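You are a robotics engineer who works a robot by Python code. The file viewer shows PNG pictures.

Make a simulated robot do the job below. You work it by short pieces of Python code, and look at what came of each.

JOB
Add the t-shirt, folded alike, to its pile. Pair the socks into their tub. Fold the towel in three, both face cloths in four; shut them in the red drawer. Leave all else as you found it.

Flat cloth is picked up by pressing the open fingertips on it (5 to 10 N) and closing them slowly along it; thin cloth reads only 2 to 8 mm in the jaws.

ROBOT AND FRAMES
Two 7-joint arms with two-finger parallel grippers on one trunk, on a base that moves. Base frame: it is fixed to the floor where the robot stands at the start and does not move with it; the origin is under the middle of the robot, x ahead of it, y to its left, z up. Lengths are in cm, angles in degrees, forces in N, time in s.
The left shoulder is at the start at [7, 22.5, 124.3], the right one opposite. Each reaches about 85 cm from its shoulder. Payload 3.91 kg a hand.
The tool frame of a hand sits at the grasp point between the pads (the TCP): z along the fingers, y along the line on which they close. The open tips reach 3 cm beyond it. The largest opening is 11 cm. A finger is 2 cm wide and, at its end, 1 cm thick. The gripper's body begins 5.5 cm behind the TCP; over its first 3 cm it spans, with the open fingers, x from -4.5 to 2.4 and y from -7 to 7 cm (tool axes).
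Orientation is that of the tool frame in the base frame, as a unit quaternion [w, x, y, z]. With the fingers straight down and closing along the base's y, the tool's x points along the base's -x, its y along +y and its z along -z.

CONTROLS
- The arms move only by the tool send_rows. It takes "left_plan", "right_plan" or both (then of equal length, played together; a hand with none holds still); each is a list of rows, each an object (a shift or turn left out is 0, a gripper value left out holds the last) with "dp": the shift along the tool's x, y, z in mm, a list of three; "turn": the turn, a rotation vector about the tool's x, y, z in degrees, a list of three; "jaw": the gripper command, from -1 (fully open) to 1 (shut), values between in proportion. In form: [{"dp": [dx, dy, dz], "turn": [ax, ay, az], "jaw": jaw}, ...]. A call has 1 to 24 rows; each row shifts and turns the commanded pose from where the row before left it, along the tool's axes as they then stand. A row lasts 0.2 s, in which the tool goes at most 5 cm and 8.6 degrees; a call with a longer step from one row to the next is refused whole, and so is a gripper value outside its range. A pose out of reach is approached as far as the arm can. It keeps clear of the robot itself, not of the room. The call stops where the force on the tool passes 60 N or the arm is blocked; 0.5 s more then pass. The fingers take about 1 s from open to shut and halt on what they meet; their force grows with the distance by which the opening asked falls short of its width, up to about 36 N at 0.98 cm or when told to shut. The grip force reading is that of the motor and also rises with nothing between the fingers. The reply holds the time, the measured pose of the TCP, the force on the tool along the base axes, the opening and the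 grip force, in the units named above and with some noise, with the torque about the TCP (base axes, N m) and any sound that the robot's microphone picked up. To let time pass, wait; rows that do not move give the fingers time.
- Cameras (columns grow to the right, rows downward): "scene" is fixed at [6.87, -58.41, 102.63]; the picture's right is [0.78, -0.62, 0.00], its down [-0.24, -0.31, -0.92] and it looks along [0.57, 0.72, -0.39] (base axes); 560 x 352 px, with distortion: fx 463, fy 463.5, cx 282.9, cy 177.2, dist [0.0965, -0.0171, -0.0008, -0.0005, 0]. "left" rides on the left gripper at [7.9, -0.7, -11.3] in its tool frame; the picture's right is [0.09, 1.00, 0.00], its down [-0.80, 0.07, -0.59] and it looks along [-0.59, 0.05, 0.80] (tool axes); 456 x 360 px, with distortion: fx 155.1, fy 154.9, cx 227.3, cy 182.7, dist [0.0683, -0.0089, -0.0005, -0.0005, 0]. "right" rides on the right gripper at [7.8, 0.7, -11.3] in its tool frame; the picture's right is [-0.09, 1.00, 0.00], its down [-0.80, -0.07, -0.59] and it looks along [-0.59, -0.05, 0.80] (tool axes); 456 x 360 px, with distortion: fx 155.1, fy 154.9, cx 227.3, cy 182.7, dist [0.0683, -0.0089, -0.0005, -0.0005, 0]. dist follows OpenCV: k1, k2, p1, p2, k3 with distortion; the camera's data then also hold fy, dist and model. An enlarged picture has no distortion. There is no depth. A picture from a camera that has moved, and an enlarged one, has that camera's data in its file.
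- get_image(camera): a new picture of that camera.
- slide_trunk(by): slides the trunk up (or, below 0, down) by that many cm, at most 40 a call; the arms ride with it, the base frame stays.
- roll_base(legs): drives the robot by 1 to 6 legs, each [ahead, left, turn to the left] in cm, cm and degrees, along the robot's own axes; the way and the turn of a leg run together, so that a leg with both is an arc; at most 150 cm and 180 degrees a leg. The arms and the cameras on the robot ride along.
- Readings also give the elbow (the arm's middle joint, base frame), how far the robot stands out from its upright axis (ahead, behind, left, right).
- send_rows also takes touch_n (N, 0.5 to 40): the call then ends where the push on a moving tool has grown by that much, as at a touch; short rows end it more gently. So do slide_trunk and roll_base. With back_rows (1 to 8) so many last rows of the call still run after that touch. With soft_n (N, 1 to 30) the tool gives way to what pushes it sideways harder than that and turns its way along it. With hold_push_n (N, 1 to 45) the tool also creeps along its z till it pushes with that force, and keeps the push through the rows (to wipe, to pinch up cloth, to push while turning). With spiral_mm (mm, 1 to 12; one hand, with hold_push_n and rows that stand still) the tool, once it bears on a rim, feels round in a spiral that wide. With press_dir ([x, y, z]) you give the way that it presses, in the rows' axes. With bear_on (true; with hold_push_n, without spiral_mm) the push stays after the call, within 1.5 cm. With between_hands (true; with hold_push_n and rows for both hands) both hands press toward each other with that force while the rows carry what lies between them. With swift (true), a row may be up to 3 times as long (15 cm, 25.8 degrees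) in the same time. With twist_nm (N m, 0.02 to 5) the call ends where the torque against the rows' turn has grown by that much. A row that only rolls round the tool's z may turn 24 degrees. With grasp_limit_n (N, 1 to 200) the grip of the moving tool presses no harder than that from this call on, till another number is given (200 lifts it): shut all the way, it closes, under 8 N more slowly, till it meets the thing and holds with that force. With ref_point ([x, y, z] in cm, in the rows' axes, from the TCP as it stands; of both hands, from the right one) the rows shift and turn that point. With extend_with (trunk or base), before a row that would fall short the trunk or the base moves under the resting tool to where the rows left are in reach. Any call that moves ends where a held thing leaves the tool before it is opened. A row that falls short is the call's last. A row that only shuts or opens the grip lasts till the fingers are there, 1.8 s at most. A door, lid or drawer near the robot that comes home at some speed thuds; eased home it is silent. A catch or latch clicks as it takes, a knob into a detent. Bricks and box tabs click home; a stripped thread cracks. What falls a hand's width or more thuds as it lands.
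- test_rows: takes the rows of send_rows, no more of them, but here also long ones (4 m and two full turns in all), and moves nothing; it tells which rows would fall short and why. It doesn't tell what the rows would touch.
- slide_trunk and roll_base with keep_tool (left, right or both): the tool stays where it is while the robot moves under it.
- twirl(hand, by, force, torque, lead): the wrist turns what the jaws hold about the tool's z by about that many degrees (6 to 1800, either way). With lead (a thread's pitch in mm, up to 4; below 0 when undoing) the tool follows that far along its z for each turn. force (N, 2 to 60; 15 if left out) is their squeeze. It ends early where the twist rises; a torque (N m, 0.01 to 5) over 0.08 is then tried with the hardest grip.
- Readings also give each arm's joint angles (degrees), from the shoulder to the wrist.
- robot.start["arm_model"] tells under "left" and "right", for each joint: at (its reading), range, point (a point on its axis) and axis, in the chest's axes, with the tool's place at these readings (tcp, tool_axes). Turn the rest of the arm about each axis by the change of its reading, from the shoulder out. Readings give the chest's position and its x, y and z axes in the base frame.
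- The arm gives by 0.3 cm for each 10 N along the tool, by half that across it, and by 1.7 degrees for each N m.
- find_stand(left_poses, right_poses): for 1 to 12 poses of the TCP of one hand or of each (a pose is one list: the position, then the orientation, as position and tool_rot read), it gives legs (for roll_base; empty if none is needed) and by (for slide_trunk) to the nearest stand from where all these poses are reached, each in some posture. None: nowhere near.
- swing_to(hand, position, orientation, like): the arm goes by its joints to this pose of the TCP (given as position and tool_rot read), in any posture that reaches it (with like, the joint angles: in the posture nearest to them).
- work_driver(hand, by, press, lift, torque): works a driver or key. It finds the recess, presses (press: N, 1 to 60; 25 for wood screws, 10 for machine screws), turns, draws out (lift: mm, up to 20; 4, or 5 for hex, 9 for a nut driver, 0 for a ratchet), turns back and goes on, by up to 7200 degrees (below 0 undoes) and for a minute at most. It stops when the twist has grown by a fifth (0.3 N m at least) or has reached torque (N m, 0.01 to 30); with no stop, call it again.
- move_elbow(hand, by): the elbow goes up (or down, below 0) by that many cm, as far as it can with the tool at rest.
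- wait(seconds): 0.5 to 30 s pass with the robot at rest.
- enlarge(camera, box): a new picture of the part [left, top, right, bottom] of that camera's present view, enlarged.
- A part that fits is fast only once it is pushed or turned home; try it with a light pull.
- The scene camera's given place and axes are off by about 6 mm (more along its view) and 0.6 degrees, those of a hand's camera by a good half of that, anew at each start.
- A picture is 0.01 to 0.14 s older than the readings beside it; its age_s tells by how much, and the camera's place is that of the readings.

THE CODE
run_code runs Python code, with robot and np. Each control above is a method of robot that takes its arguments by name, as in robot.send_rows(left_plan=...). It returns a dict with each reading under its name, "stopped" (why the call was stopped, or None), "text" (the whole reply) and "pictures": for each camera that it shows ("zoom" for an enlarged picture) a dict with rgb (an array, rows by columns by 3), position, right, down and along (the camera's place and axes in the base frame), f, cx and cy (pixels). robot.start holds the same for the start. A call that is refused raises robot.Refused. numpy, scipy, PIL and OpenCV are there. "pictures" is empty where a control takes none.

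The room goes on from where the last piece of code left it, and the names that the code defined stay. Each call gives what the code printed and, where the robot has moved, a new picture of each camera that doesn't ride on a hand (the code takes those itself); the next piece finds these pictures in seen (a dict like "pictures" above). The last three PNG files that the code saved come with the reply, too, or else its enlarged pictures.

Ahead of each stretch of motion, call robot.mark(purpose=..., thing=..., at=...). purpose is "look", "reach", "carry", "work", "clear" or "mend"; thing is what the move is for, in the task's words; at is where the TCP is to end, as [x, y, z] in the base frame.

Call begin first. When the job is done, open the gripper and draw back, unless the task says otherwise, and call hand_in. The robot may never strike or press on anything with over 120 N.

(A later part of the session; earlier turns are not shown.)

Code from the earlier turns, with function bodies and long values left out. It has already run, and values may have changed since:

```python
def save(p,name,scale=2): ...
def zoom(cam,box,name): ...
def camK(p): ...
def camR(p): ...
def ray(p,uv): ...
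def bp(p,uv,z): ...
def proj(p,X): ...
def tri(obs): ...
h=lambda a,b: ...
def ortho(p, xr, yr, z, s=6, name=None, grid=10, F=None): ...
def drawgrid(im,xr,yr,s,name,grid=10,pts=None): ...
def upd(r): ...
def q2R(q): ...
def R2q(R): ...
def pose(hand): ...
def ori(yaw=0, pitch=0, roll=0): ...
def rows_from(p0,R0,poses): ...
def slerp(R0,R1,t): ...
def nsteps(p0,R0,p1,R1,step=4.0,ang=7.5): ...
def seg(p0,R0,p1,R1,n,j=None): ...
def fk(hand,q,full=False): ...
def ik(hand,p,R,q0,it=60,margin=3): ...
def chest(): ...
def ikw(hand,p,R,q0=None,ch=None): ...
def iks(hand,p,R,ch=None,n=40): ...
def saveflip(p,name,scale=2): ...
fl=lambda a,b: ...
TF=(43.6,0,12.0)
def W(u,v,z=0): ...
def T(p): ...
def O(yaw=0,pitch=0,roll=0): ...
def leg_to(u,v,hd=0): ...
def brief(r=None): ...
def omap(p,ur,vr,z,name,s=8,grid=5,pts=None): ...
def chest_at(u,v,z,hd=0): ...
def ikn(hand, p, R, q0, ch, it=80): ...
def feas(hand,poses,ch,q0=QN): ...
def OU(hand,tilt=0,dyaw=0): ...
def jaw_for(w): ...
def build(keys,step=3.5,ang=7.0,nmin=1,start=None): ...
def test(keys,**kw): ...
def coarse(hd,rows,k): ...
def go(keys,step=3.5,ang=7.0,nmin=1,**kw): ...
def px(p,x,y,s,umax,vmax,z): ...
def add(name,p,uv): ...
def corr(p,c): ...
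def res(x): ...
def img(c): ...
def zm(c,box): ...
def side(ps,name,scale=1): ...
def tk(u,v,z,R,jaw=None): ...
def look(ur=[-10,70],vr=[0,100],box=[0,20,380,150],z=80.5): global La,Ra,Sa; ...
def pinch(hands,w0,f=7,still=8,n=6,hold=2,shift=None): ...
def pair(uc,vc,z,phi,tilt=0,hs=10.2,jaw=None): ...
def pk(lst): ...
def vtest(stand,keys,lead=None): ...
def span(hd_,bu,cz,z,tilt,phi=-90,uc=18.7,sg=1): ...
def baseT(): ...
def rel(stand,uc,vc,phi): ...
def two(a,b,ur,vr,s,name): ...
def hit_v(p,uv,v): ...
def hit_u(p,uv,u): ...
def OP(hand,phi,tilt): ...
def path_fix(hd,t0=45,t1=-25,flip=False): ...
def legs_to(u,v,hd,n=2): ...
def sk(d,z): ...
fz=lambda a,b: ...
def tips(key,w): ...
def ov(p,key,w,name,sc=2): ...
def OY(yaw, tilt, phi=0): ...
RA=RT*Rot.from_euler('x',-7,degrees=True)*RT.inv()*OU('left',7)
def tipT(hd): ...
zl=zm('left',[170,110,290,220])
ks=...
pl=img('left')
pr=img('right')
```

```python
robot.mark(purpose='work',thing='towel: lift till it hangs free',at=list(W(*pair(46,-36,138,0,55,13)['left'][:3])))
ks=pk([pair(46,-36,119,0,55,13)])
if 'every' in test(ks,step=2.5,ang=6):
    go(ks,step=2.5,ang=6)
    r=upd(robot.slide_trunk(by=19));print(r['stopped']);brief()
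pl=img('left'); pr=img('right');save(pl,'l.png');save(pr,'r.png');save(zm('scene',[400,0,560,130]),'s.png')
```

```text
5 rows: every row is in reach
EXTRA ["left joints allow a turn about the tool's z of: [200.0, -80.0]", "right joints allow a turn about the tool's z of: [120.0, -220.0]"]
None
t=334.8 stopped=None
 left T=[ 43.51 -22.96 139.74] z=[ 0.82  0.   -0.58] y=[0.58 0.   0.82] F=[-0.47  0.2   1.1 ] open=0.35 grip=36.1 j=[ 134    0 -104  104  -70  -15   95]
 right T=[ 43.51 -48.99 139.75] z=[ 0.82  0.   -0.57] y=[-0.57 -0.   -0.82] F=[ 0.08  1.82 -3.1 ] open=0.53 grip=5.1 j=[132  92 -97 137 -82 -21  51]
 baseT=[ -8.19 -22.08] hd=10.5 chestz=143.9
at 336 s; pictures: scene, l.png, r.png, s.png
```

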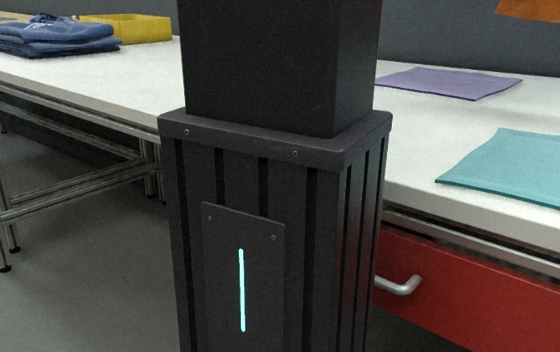

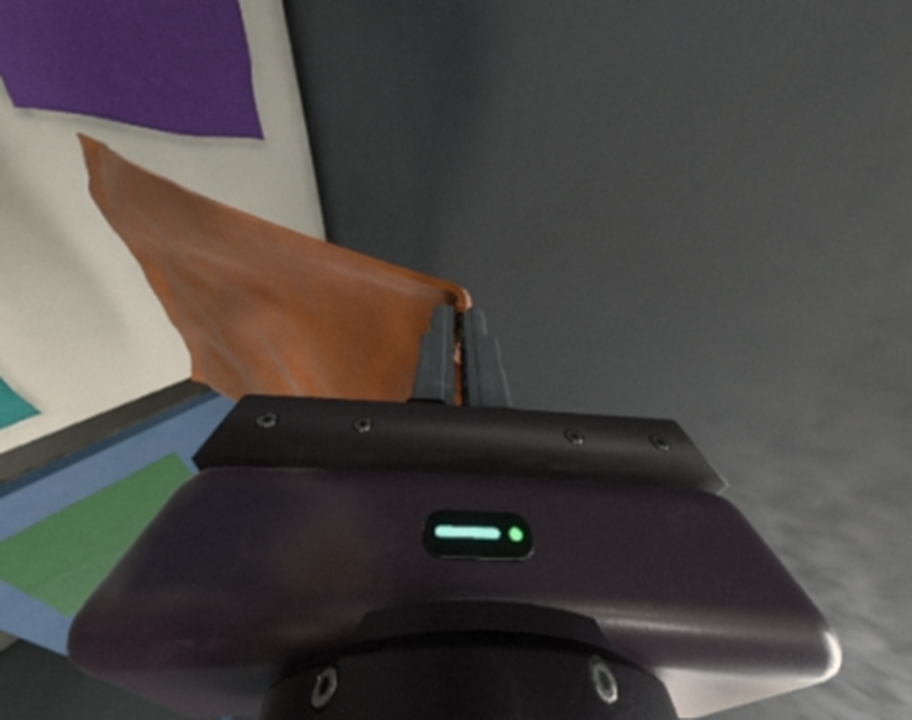

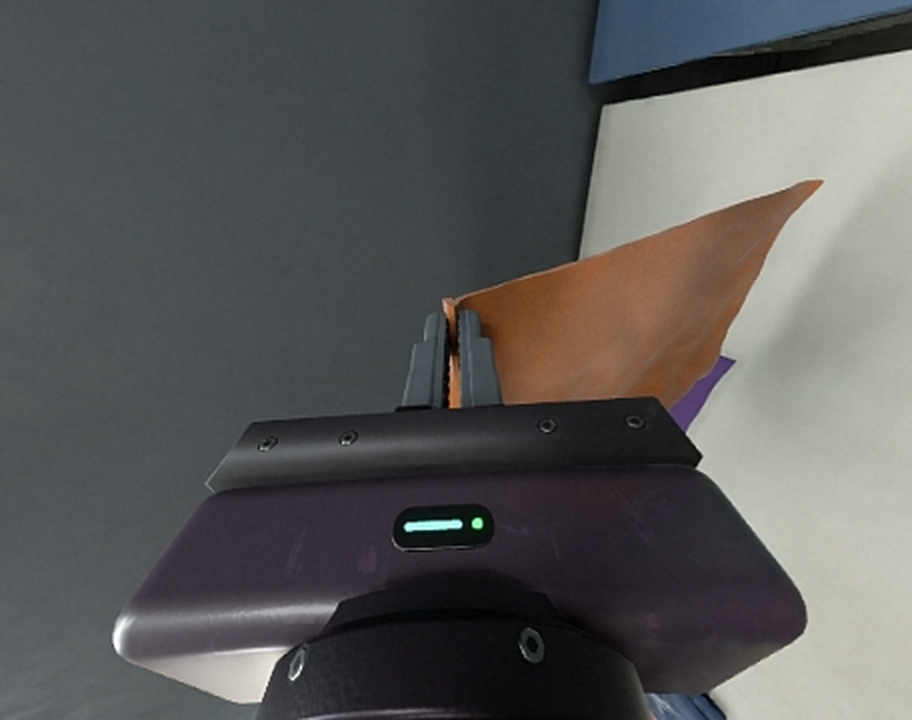

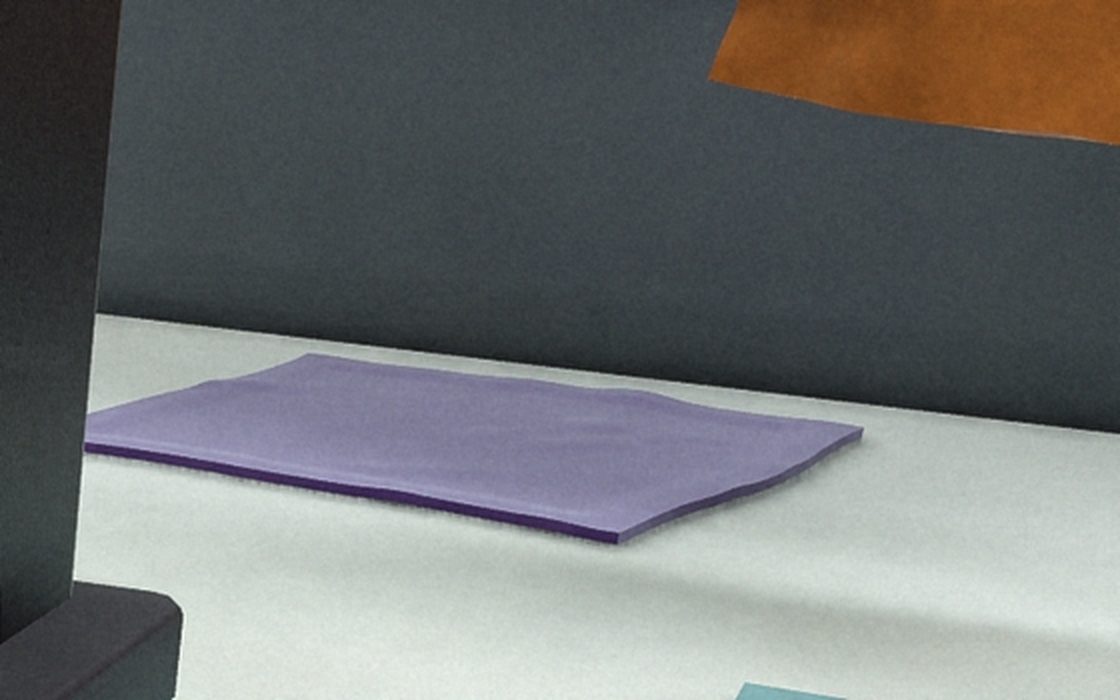

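```python
pl=img('left'); pr=img('right');zs=zm('scene',[400,0,560,130])
save(pl,'l.png');save(pr,'r.png')
C,e=tri([(pl,h(79,133)),(pr,h(722,356)),(zs,h(709,79))]);print(T(C),e)
D,e=tri([(pl,h(192,378)),(pr,h(823,181))]);print(T(D),e)
print(np.linalg.norm(C-D),tipT('left'),tipT('right'))
```

```text
[ 45.01 -22.06  93.65] [13.3, 16.3, 45.2]
[ 43.86 -49.17  94.14] [0.2, 0.3]
27.140961224373772 [ 45.96 -22.96 138.01] [ 45.97 -48.99 138.04]
at 337 s; pictures: l.png, r.png
```

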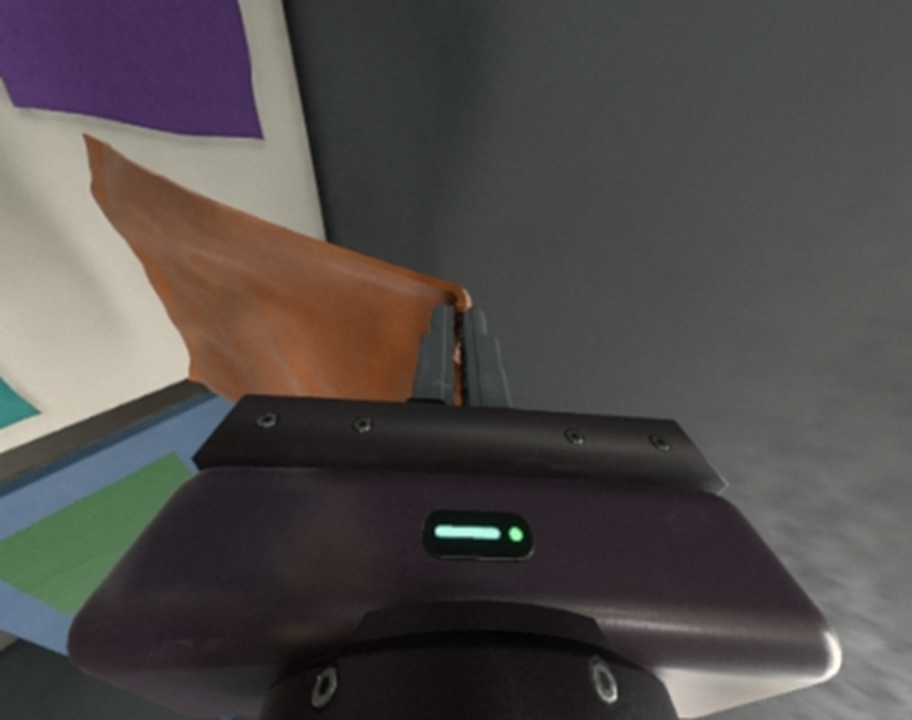

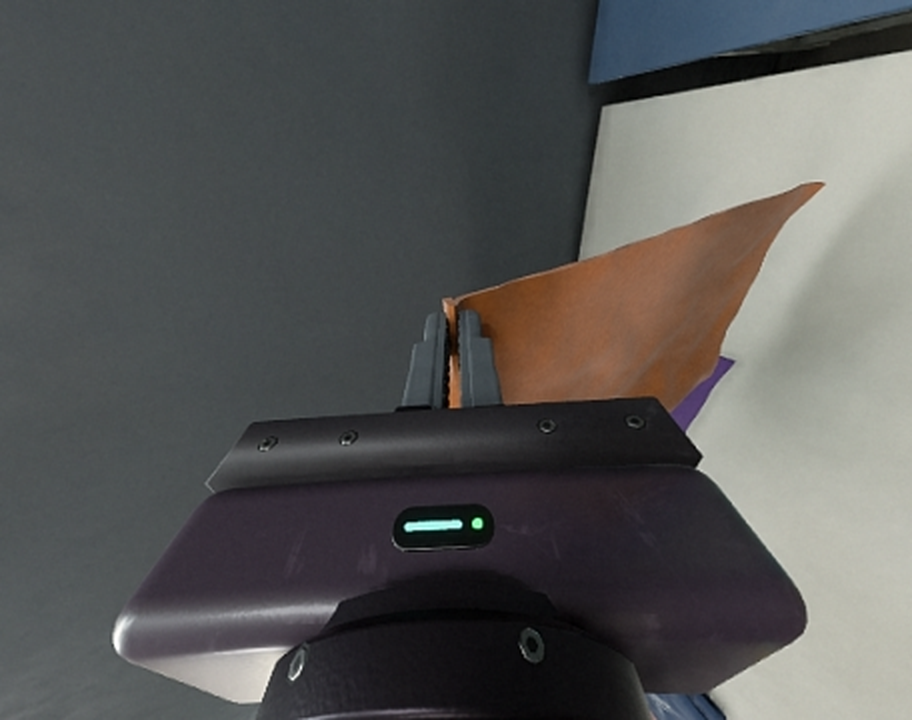

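```python
C,e=tri([(pl,h(83,134)),(zs,h(709,79))]);print(T(C),e)
print((proj(pr,C)+.25)*2)
D,e=tri([(pl,h(189,378)),(pr,h(825,183))]);print(T(D),e)
print(np.linalg.norm(C-D))
save(zm('right',[290,70,440,240]),'r.png');save(zm('left',[10,50,150,215]),'l.png');save(zs,'s.png')
```

```text
[ 45.44 -19.87  95.94] [0.7, 1.3]
[[685.46 396.31]]
[ 43.61 -49.    94.12] [0.0, 0.1]
29.24313519716314
at 337 s; pictures: r.png, l.png, s.png
```

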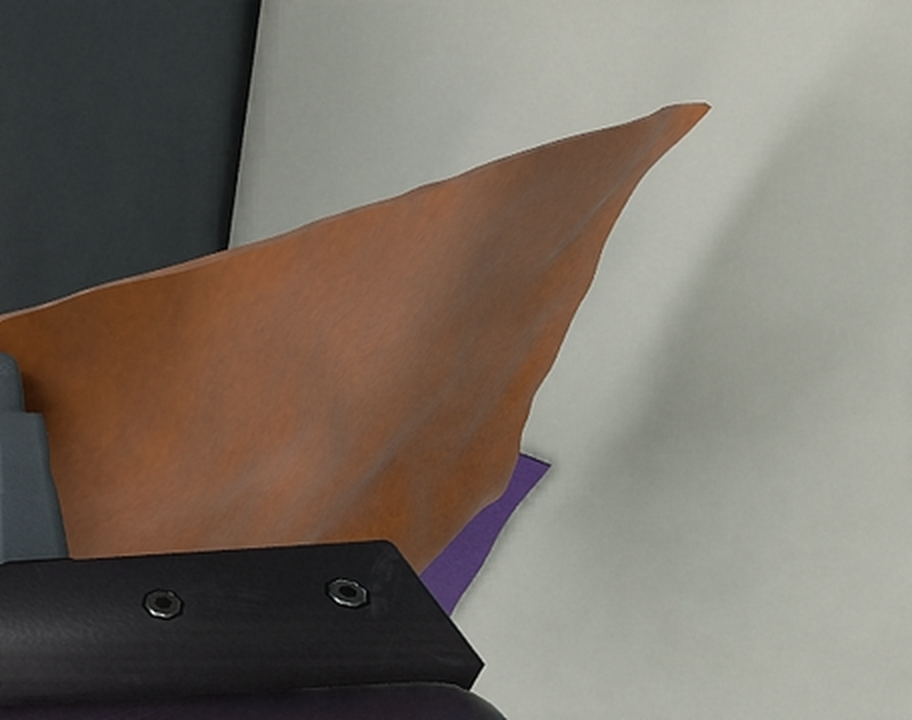

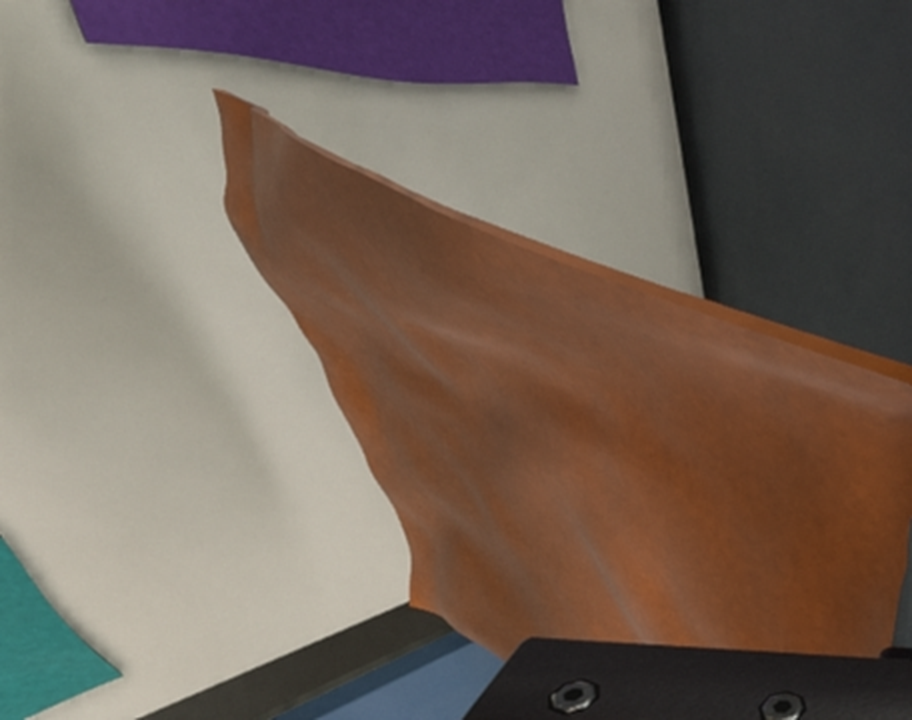

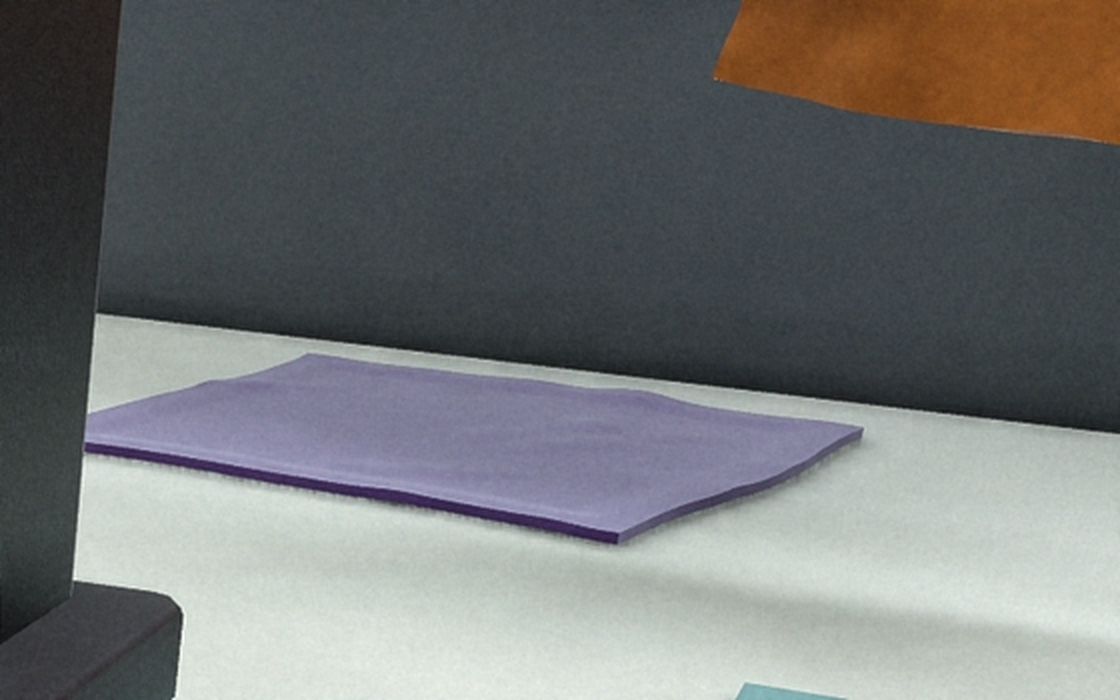

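```python
def layk(x0,vc,t0=55):
    return [pair(x0+1,vc,126,0,t0,13),pair(x0+4,vc,122,0,t0,13),pair(x0+14,vc,113,0,50,13),pair(x0+26,vc,101,0,35,13),pair(x0+36,vc,91,0,25,13),pair(x0+27,vc,89,0,35,13),pair(x0+19.3,vc,82.3,0,40,13),
      pair(x0+1,vc,86,0,7,13.5),pair(x0+1,vc,80.3,0,7,13.5),pair(x0+15,vc,93,0,0,13.5),pair(x0+28,vc,83,0,-10,13.5)]
for bu in(-26,-30,-34):
  for cz in(122,127,132):
    for t0 in (55,70):
      print(bu,cz,t0,vtest((bu,-8,0,cz),pk(layk(5,-8,t0))))
```

```text
-26 122 55 left [0, 1, 2] (joint 4, 5 at its end (1 is at the shoulder);); right [0, 1, 2] (joint 4, 5 at its end (1 is at the shoulder);)
-26 122 70 left [0, 1, 2] (joint 4, 5 at its end (1 is at the shoulder);); right [0, 1, 2] (joint 4, 5 at its end (1 is at the shoulder);)
-26 127 55 left [0, 1, 2] (joint 4, 5 at its end (1 is at the shoulder);); right [0, 1, 2] (joint 4, 5 at its end (1 is at the shoulder);)
-26 127 70 left [0, 1, 2] (joint 4, 5 at its end (1 is at the shoulder);); right [0, 1, 2] (joint 4, 5 at its end (1 is at the shoulder);)
-26 132 55 left [0, 1, 2] (joint 4, 5 at its end (1 is at the shoulder);); right [0, 1, 2] (joint 4, 5 at its end (1 is at the shoulder);)
-26 132 70 left [0, 1, 2] (joint 4, 5 at its end (1 is at the shoulder);); right [0, 1, 2] (joint 4, 5 at its end (1 is at the shoulder);)
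-30 122 55 left [0, 1, 2, 10] (joint 4, 5 at its end (1 is at the shoulder);); right [0, 1, 2, 10] (joint 4, 5 at its end (1 is at the shoulder);)
-30 122 70 left [0, 1, 2, 10] (joint 4, 5 at its end (1 is at the shoulder);); right [0, 1, 2, 10] (joint 4, 5 at its end (1 is at the shoulder);)
-30 127 55 left [0, 1, 2, 10] (joint 4, 5 at its end (1 is at the shoulder);); right [0, 1, 2, 10] (joint 4, 5 at its end (1 is at the shoulder);)
-30 127 70 left [0, 1, 2, 10] (joint 4, 5 at its end (1 is at the shoulder);); right [0, 1, 2, 10] (joint 4, 5 at its end (1 is at the shoulder);)
-30 132 55 left [0, 1, 2, 10] (joint 4, 5 at its end (1 is at the shoulder);); right [0, 1, 2, 10] (joint 4, 5 at its end (1 is at the shoulder);)
-30 132 70 left [0, 1, 2, 10] (joint 4, 5 at its end (1 is at the shoulder);); right [0, 1, 2, 10] (joint 4, 5 at its end (1 is at the shoulder);)
-34 122 55 left [0, 10] (joint 4, 5 at its end (1 is at the shoulder);); right [0, 10] (joint 4, 5 at its end (1 is at the shoulder);)
-34 122 70 left [0, 1, 2, 10] (joint 4, 5 at its end (1 is at the shoulder);); right [0, 1, 2, 10] (joint 4, 5 at its end (1 is at the shoulder);)
-34 127 55 left [0, 1, 10] (joint 4, 5 at its end (1 is at the shoulder);); right [0, 1, 10] (joint 4, 5 at its end (1 is at the shoulder);)
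-34 127 70 left [0, 1, 2, 10] (joint 4, 5 at its end (1 is at the shoulder);); right [0, 1, 2, 10] (joint 4, 5 at its end (1 is at the shoulder);)
-34 132 55 left [0, 1, 10] (joint 4, 5 at its end (1 is at the shoulder);); right [0, 1, 10] (joint 4, 5 at its end (1 is at the shoulder);)
-34 132 70 left [0, 1, 2, 10] (joint 4, 5 at its end (1 is at the shoulder);); right [0, 1, 2, 10] (joint 4, 5 at its end (1 is at the shoulder);)
at 337 s; pictures: scene
```

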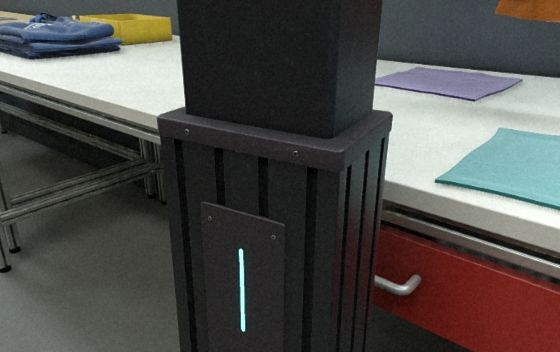

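```python
def layk(x0,vc,t0=55):
    return [pair(x0+1,vc,126,0,t0,13),pair(x0+4,vc,122,0,t0,13),pair(x0+14,vc,113,0,t0,13),pair(x0+26,vc,101,0,40,13),pair(x0+36,vc,91,0,40,13),pair(x0+27,vc,89,0,40,13),pair(x0+19.3,vc,82.3,0,40,13)]
for bu in(-36,-39,-42):
  for cz in(118,124,130):
    for t0 in (40,55):
      print(bu,cz,t0,vtest((bu,-8,0,cz),pk(layk(5,-8,t0))))
k2=lambda x0,vc:[pair(x0+1,vc,86,0,7,13.5),pair(x0+1,vc,80.3,0,7,13.5),pair(x0+15,vc,93,0,0,13.5),pair(x0+28,vc,83,0,-20,13.5)]
for bu in(-14,-18,-22,-26):
  for cz in(118,124,130):
      print(bu,cz,vtest((bu,-8,0,cz),pk(k2(5,-8))))
```

```text
-36 118 40 ok
-36 118 55 ok
-36 124 40 ok
-36 124 55 ok
-36 130 40 ok
-36 130 55 left [0, 1] (joint 4, 5 at its end (1 is at the shoulder);); right [0, 1] (joint 4, 5 at its end (1 is at the shoulder);)
-39 118 40 ok
-39 118 55 ok
-39 124 40 ok
-39 124 55 ok
-39 130 40 ok
-39 130 55 ok
-42 118 40 ok
-42 118 55 ok
-42 124 40 ok
-42 124 55 ok
-42 130 40 left [4] (joint 3 at its end (1 is at the shoulder); sh); right [4] (joint 3 at its end (1 is at the shoulder); sh)
-42 130 55 left [4] (joint 3 at its end (1 is at the shoulder); sh); right [4] (joint 3 at its end (1 is at the shoulder); sh)
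-14 118 left [0, 1, 2] (joint 4, 5 at its end (1 is at the shoulder);); right [0, 1, 2] (joint 4, 5 at its end (1 is at the shoulder);)
-14 124 left [0, 1] (joint 4, 5 at its end (1 is at the shoulder);); right [0, 1] (joint 4, 5 at its end (1 is at the shoulder);)
-14 130 ok
-18 118 left [0, 1] (joint 4, 5 at its end (1 is at the shoulder);); right [0, 1] (joint 4, 5 at its end (1 is at the shoulder);)
-18 124 ok
-18 130 ok
-22 118 left [0] (joint 4, 5 at its end (1 is at the shoulder);); right [0] (joint 4, 5 at its end (1 is at the shoulder);)
-22 124 ok
-22 130 left [3] (joint 3 at its end (1 is at the shoulder); sh); right [3] (joint 3 at its end (1 is at the shoulder); sh)
-26 118 left [3] (joint 3 at its end (1 is at the shoulder); sh); right [3] (joint 3 at its end (1 is at the shoulder); sh)
-26 124 left [3] (joint 3 at its end (1 is at the shoulder); sh); right [3] (joint 3 at its end (1 is at the shoulder); sh)
-26 130 left [3] (joint 3 at its end (1 is at the shoulder); sh); right [3] (joint 3 at its end (1 is at the shoulder); sh)
at 337 s; pictures: scene
```

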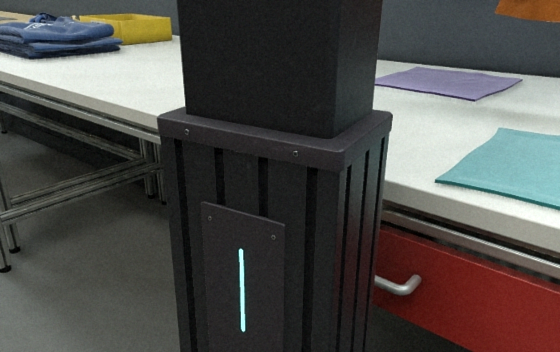

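```python
def pair2(uc,vc,z,tilt,hs=13,dz=0,du=0,jaw=None,dv=0):
    return {'left':tk(uc+du,vc+hs,z-dz,OU('left',tilt),jaw),'right':tk(uc-du,vc-hs,z+dz,OU('right',tilt),jaw)}
VC=-8
robot.mark(purpose='carry',thing='towel to the free part of the table',at=list(W(*pair2(7,VC,125.5,45)['left'][:3])))
r=upd(robot.roll_base(legs=[leg_to(-38,VC,0)]));print(r['stopped']);brief()
ks=pk([pair2(7,VC,141.5,45,13.1,.75)])
if 'every' in test(ks,step=2.2,ang=5):
    go(ks,step=2.2,ang=5)
    r=upd(robot.slide_trunk(by=-16));print(r['stopped']);brief()
pl=img('left'); pr=img('right');save(pl,'l.png');save(pr,'r.png');Sa=img('scene');save(Sa,'s.png')
```

```text
None
t=339.3 stopped=None
 left T=[ 11.75 -19.06 139.95] z=[ 0.8  -0.16 -0.57] y=[ 0.56 -0.11  0.82] F=[ 1.29 -0.68  1.5 ] open=0.33 grip=36.2 j=[ 135    0 -104  104  -70  -15   95]
 right T=[  6.64 -44.64 139.88] z=[ 0.81 -0.16 -0.57] y=[-0.56  0.11 -0.82] F=[ 0.6   0.89 -1.3 ] open=0.53 grip=5.2 j=[132  92 -97 138 -82 -21  51]
 baseT=[-38.72  -7.99] hd=-1.0 chestz=143.9
12 rows: every row is in reach
EXTRA ["left joints allow a turn about the tool's z of: [260.0, -80.0]", "right joints allow a turn about the tool's z of: [80.0, -260.0]"]
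None
t=345.9 stopped=None
 left T=[  5.1    4.93 126.82] z=[ 0.71 -0.   -0.71] y=[0.71 0.   0.71] F=[0.82 0.95 0.3 ] open=0.33 grip=36.2 j=[ 154   42 -110  135  -76    5   93]
 right T=[  5.15 -21.2  128.38] z=[ 0.7  -0.   -0.71] y=[-0.71 -0.   -0.7 ] F=[-0.61 -1.91 -0.4 ] open=0.55 grip=4.6 j=[ 152   41 -106  132  -77    7   90]
 baseT=[-38.73  -7.99] hd=-1.0 chestz=127.9
at 346 s; pictures: scene, l.png, r.png, s.png
```

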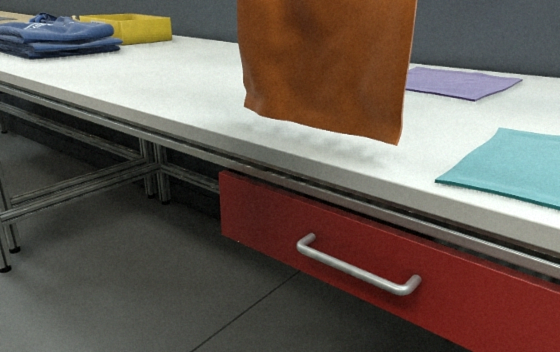

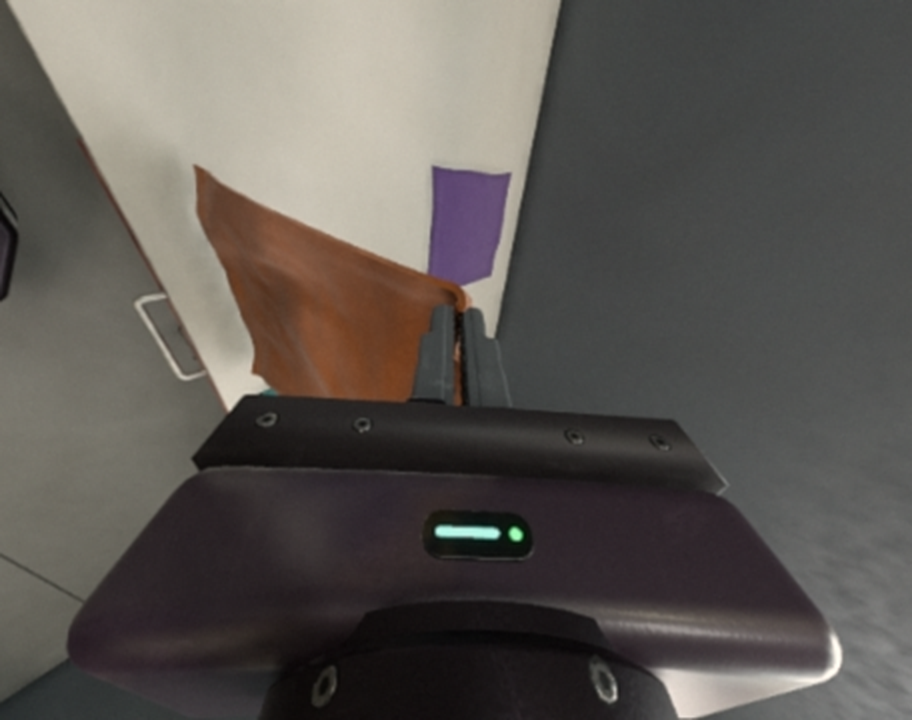

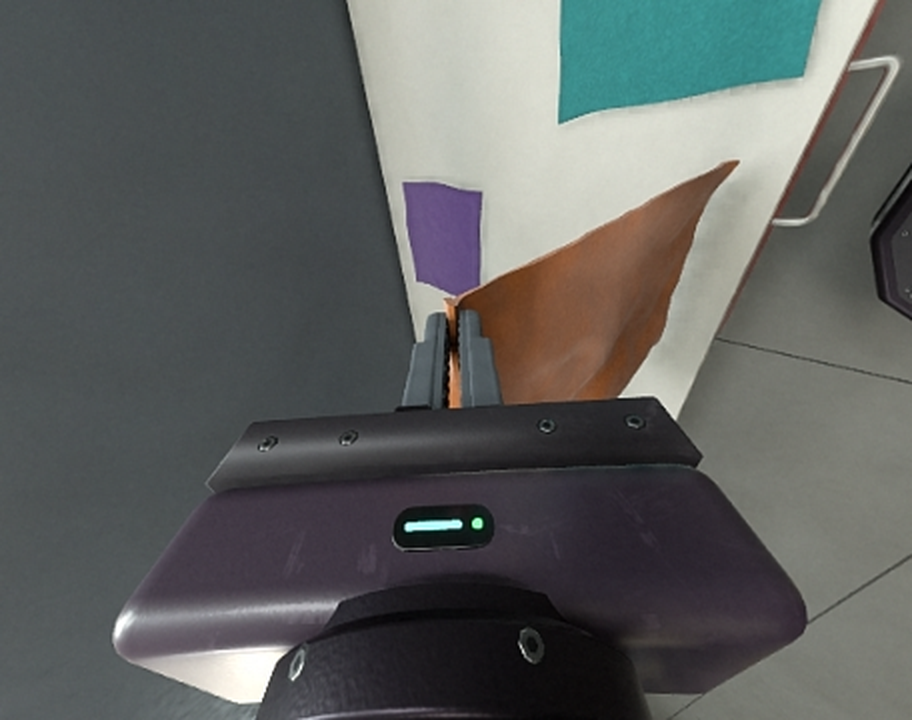

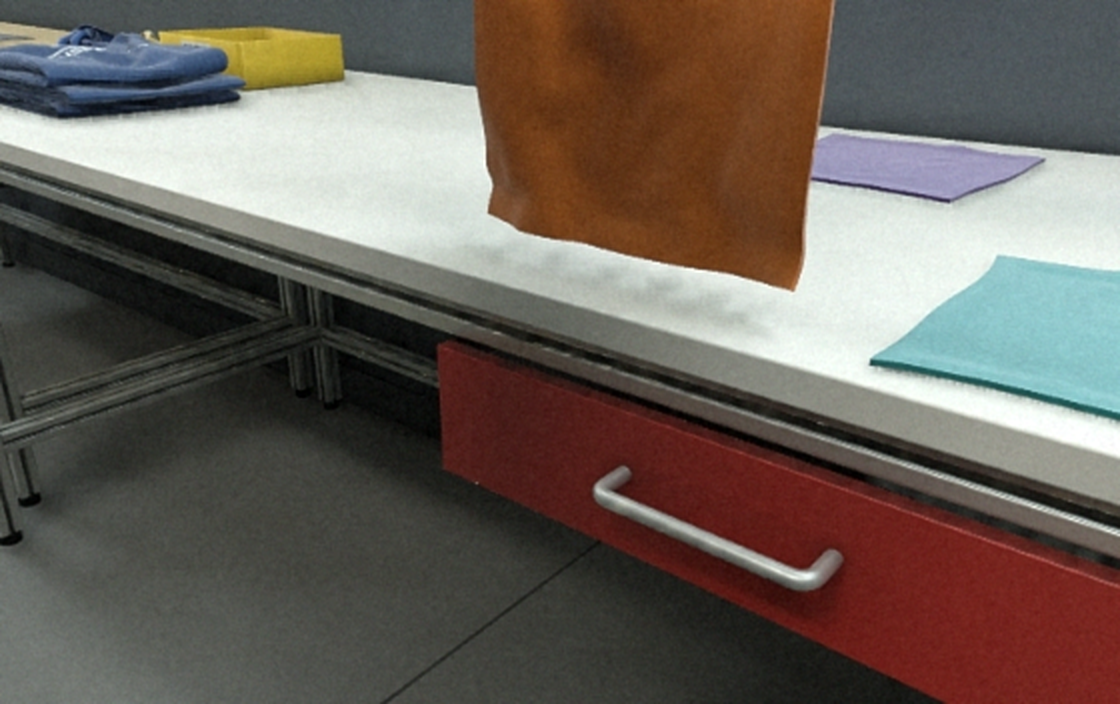

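```python
C,e=tri([(pl,h(194,165)),(Sa,h(489,211))]);print('C',T(C),e)
D,e=tri([(pl,h(252,372)),(pr,h(738,161)),(Sa,h(795,290))]);print('D',T(D),e, np.linalg.norm(C-D))
print(tipT('left'),tipT('right'))
X,e=tri([(pl,h(139,303)),(pr,h(812,219)),(Sa,h(601,492))]);print('bar L',T(X),e)
X,e=tri([(pl,h(181,376)),(pr,h(895,63)),(Sa,h(806,582))]);print('bar R',T(X),e)
X,e=tri([(pr,h(803,76)),(Sa,h(870,359))]);print('teal NL',T(X),e)
X,e=tri([(pr,h(559,123)),(Sa,h(998,256))]);print('teal FL',T(X),e)
Sdrawer=Sa;Ldrawer=pl;Rdrawer=pr
```

```text
C [ 7.05  5.84 82.56] [0.3, 0.3]
D [  4.8  -23.44  82.57] [0.5, 0.8, 2.6] 29.368503439602968
[  7.21   4.92 124.69] [  7.27 -21.21 126.25]
bar L [ -3.33 -14.63  67.9 ] [0.4, 0.5, 0.6]
bar R [ -3.02 -29.82  67.45] [1.1, 1.5, 2.3]
teal NL [  2.74 -29.85  80.28] [0.5, 0.8]
teal FL [ 28.89 -28.86  80.29] [0.4, 0.7]
at 346 s; pictures: none, as the robot has not moved
```

```python
ks=pk([pair2(8.5,VC,122.3,45,13.1,.78),pair2(12,VC,119,45,13.1,.78),pair2(20,VC,111.5,44,13.1,.78),pair2(31,VC,101,42,13.1,.78),pair2(41,VC,91,40,13.1,.78)])
robot.mark(purpose='work',thing='towel: lay it flat',at=list(W(*ks['left'][-1][:3])))
if 'every' in test(ks,step=2.3,ang=5):
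    go(ks,step=2.3,ang=5);brief()
La=img('left'); Ra=img('right');Sa=img('scene')
save(zm('scene',[200,0,520,200]),'s.png');side([La,Ra],'a.png',1.4)
two(ortho(La,[-5,50],[-35,20],80.4,10,F=TF),ortho(Ra,[-5,50],[-35,20],80.4,10,F=TF),[-5,50],[-35,20],10,'b.png')
```

```text
22 rows: every row is in reach
EXTRA ["left joints allow a turn about the tool's z of: [230.0, -280.0]", "right joints allow a turn about the tool's z of: [280.0, -230.0]"]
t=351.4 stopped=None
 left T=[39.12  5.24 92.45] z=[ 0.65 -0.   -0.76] y=[0.76 0.   0.65] F=[2.16 0.56 1.2 ] open=0.33 grip=35.8 j=[  86    9 -124   43  -33   -6   45]
 right T=[ 39.19 -21.06  94.05] z=[ 0.64 -0.   -0.77] y=[-0.77 -0.   -0.64] F=[-0.04  1.75 -0.5 ] open=0.55 grip=5.2 j=[  87    7 -122   41  -35   -6   43]
 baseT=[-38.73  -7.99] hd=-1.0 chestz=127.9
at 352 s; pictures: scene, s.png, a.png, b.png
```

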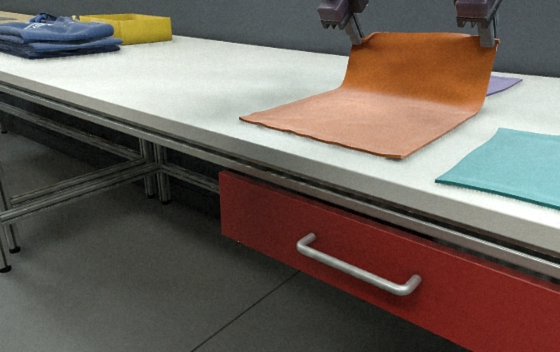

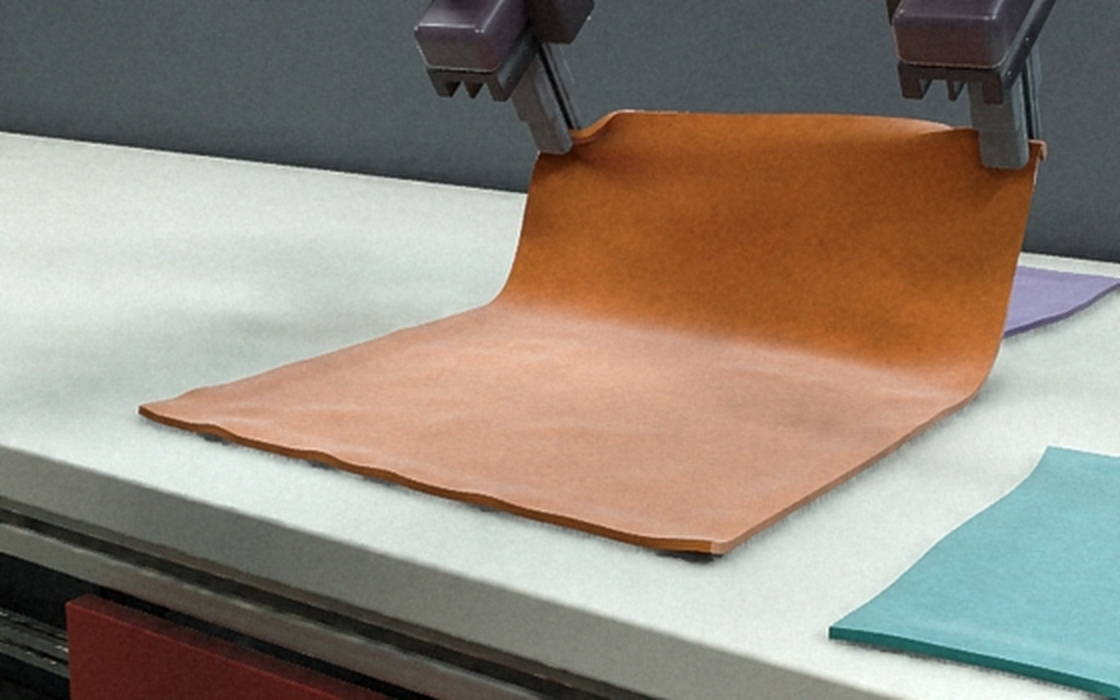

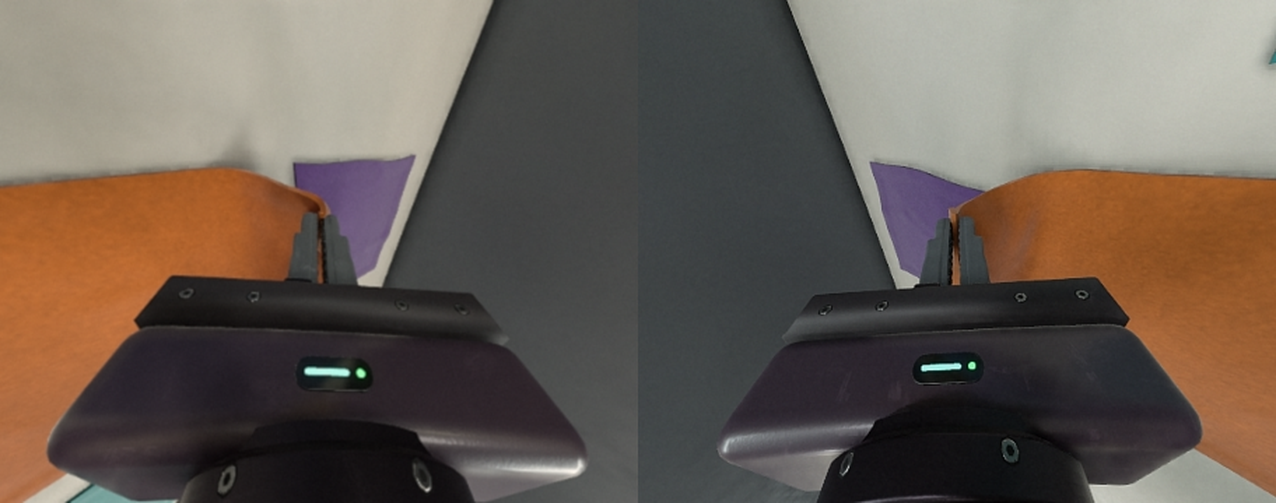

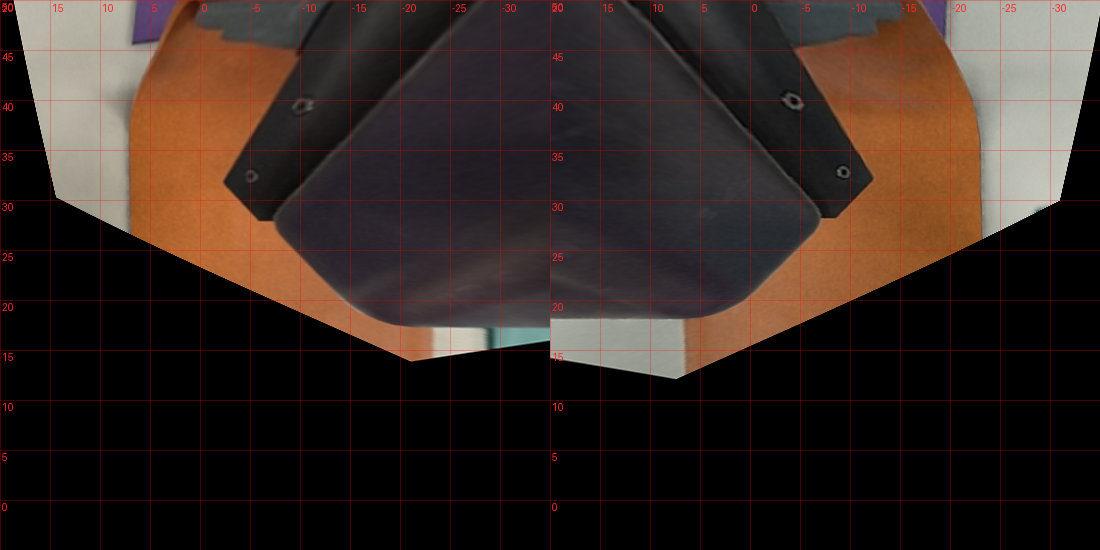

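```python
zs=zm('scene',[200,0,520,200])
for n,q,z in(('C',(139,405),80.5),('C bottom',(139,414),80.0),('D',(713,541),80.9),('D bottom',(713,554),80.3),('mid',(400,486),80.1),('tealNL top',(830,626),80.5),('tealNL bottom',(830,640),80.0)):
    print(n,T(bp(zs,h(*q),z)))
omap(zs,[-5,50],[-35,20],80.5,'o.png',s=14)
```

```text
C [ 6.69  6.8  80.5 ]
C bottom [ 6.8   6.93 80.  ]
D [  6.32 -23.76  80.9 ]
D bottom [  6.56 -23.71  80.3 ]
mid [ 5.9  -9.56 80.1 ]
tealNL top [  2.36 -30.08  80.5 ]
tealNL bottom [  2.38 -30.14  80.  ]
at 352 s; pictures: o.png
```

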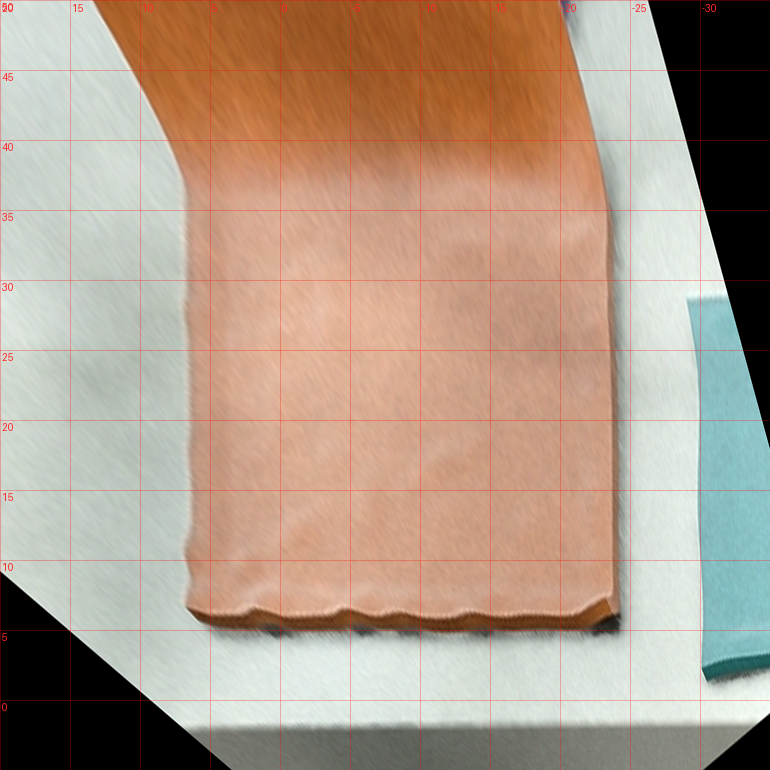

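```python
VC=-8.1
ks=pk([pair2(36,VC,91.3,40,13.1,.7,.2),pair2(30,VC,88.7,42,13.1,.45,.5),pair2(26.6,VC,84.8,44,13.1,.2,.75),pair2(25.7,VC,82.6,45,13.1,0,.8)])
robot.mark(purpose='work',thing='towel: fold the far third in',at=list(W(*ks['left'][-1][:3])))
if 'every' in test(ks,step=2.0,ang=5):
    go(ks,step=2.0,ang=5);brief()
La=img('left'); Ra=img('right');Sa=img('scene')
save(zm('scene',[230,20,510,195]),'s.png');side([La,Ra],'a.png',1.4)
two(ortho(La,[10,50],[-30,15],81,14,F=TF),ortho(Ra,[10,50],[-30,15],81,14,F=TF),[10,50],[-30,15],14,'b.png')
```

```text
11 rows: every row is in reach
EXTRA ["left joints allow a turn about the tool's z of: [240.0, -270.0]", "right joints allow a turn about the tool's z of: [270.0, -240.0]"]
t=355.1 stopped=None
 left T=[24.36  5.03 84.75] z=[ 0.7   0.   -0.71] y=[ 0.71 -0.    0.7 ] F=[ 0.71 -1.48  1.8 ] open=0.33 grip=35.8 j=[  83   27 -126   82  -22  -38   47]
 right T=[ 22.77 -21.25  84.6 ] z=[ 0.71  0.   -0.71] y=[-0.71  0.   -0.71] F=[ 0.94 -0.4   0.7 ] open=0.53 grip=4.7 j=[  82   26 -126   85  -21  -40   47]
 baseT=[-38.73  -7.99] hd=-1.0 chestz=128.0
at 355 s; pictures: scene, s.png, a.png, b.png
```

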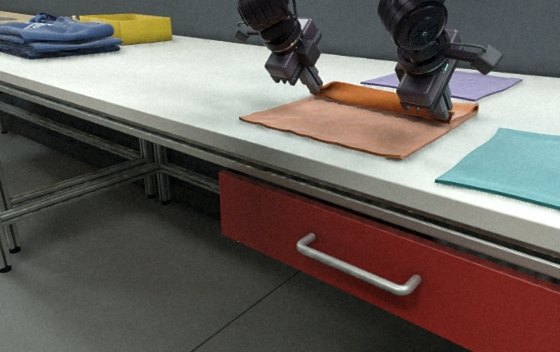

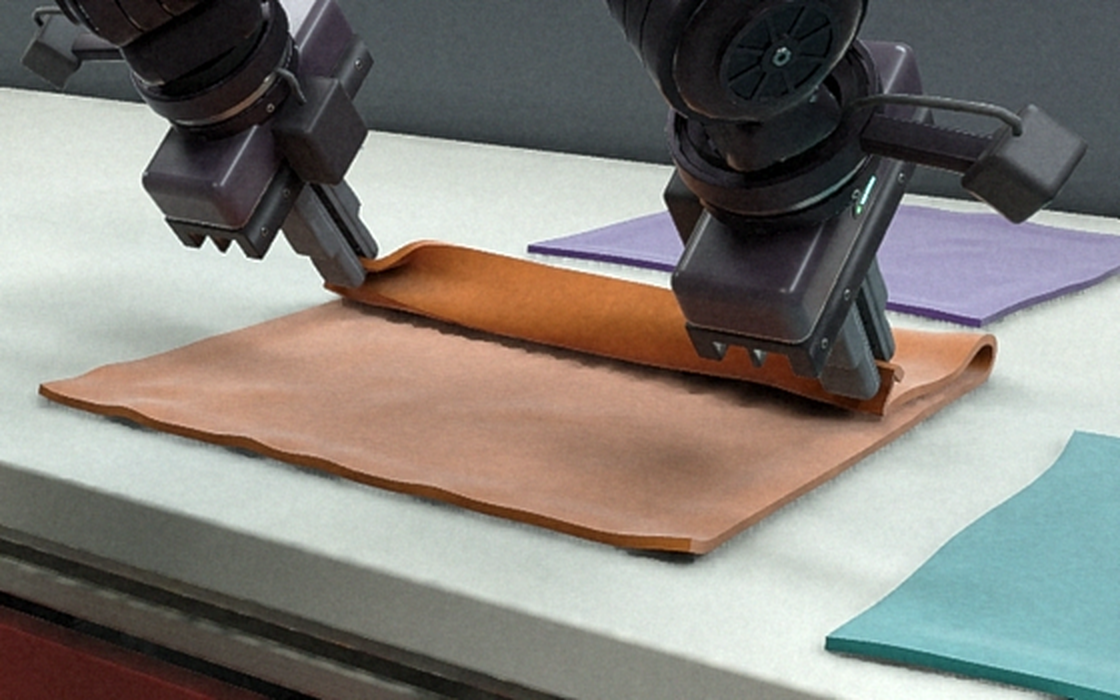

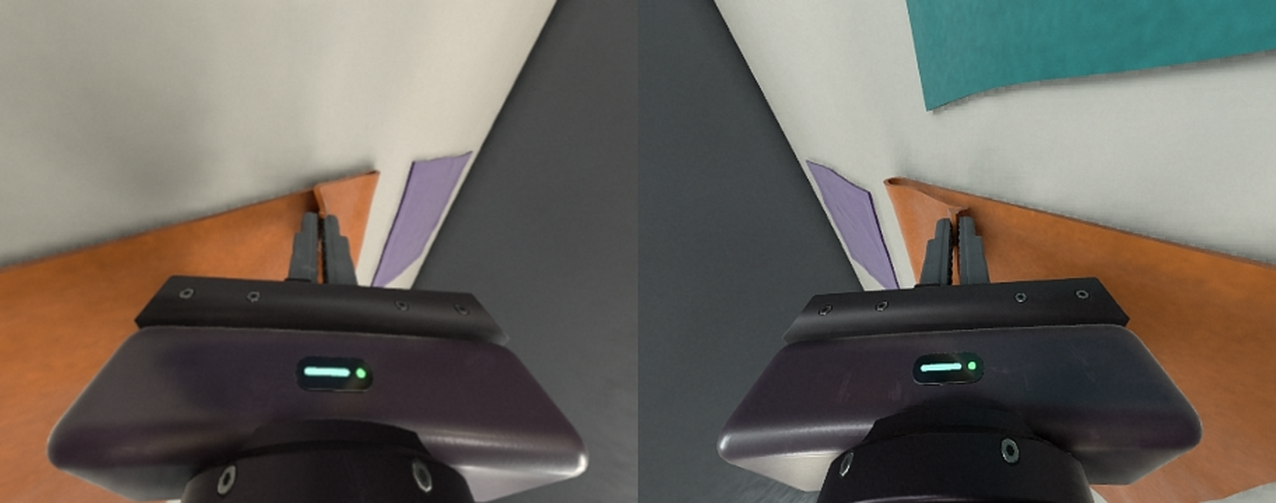

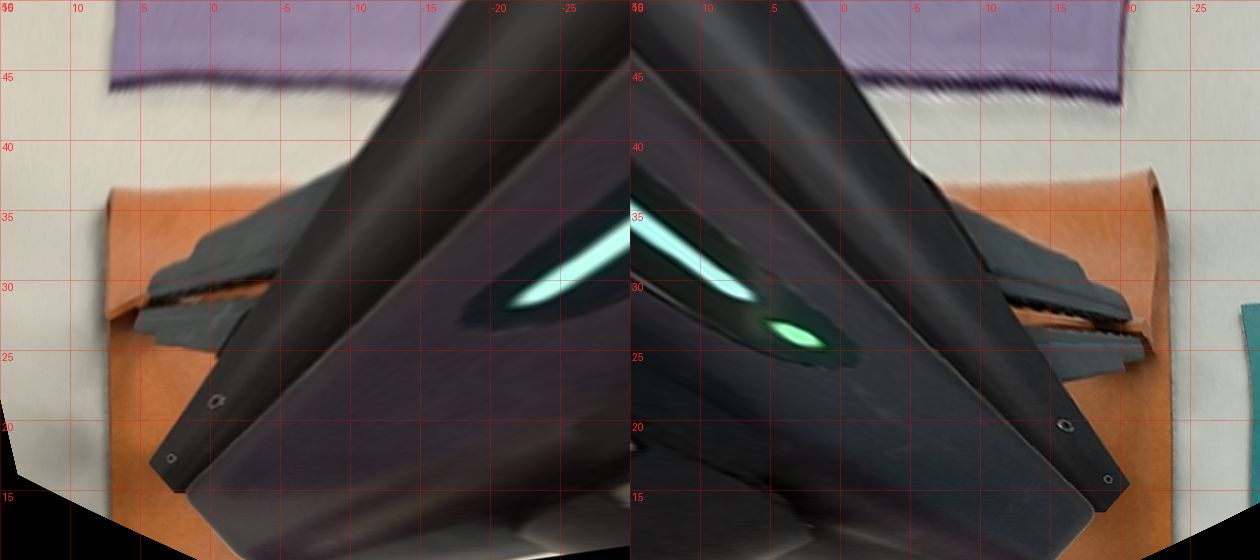

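```python
zs=zm('scene',[420,85,500,135]);zr=zm('right',[165,110,255,180]);zl=zm('left',[200,105,290,175])
save(zs,'s.png');save(zr,'r.png');save(zl,'l.png')
```

```text
at 355 s; pictures: s.png, r.png, l.png
```

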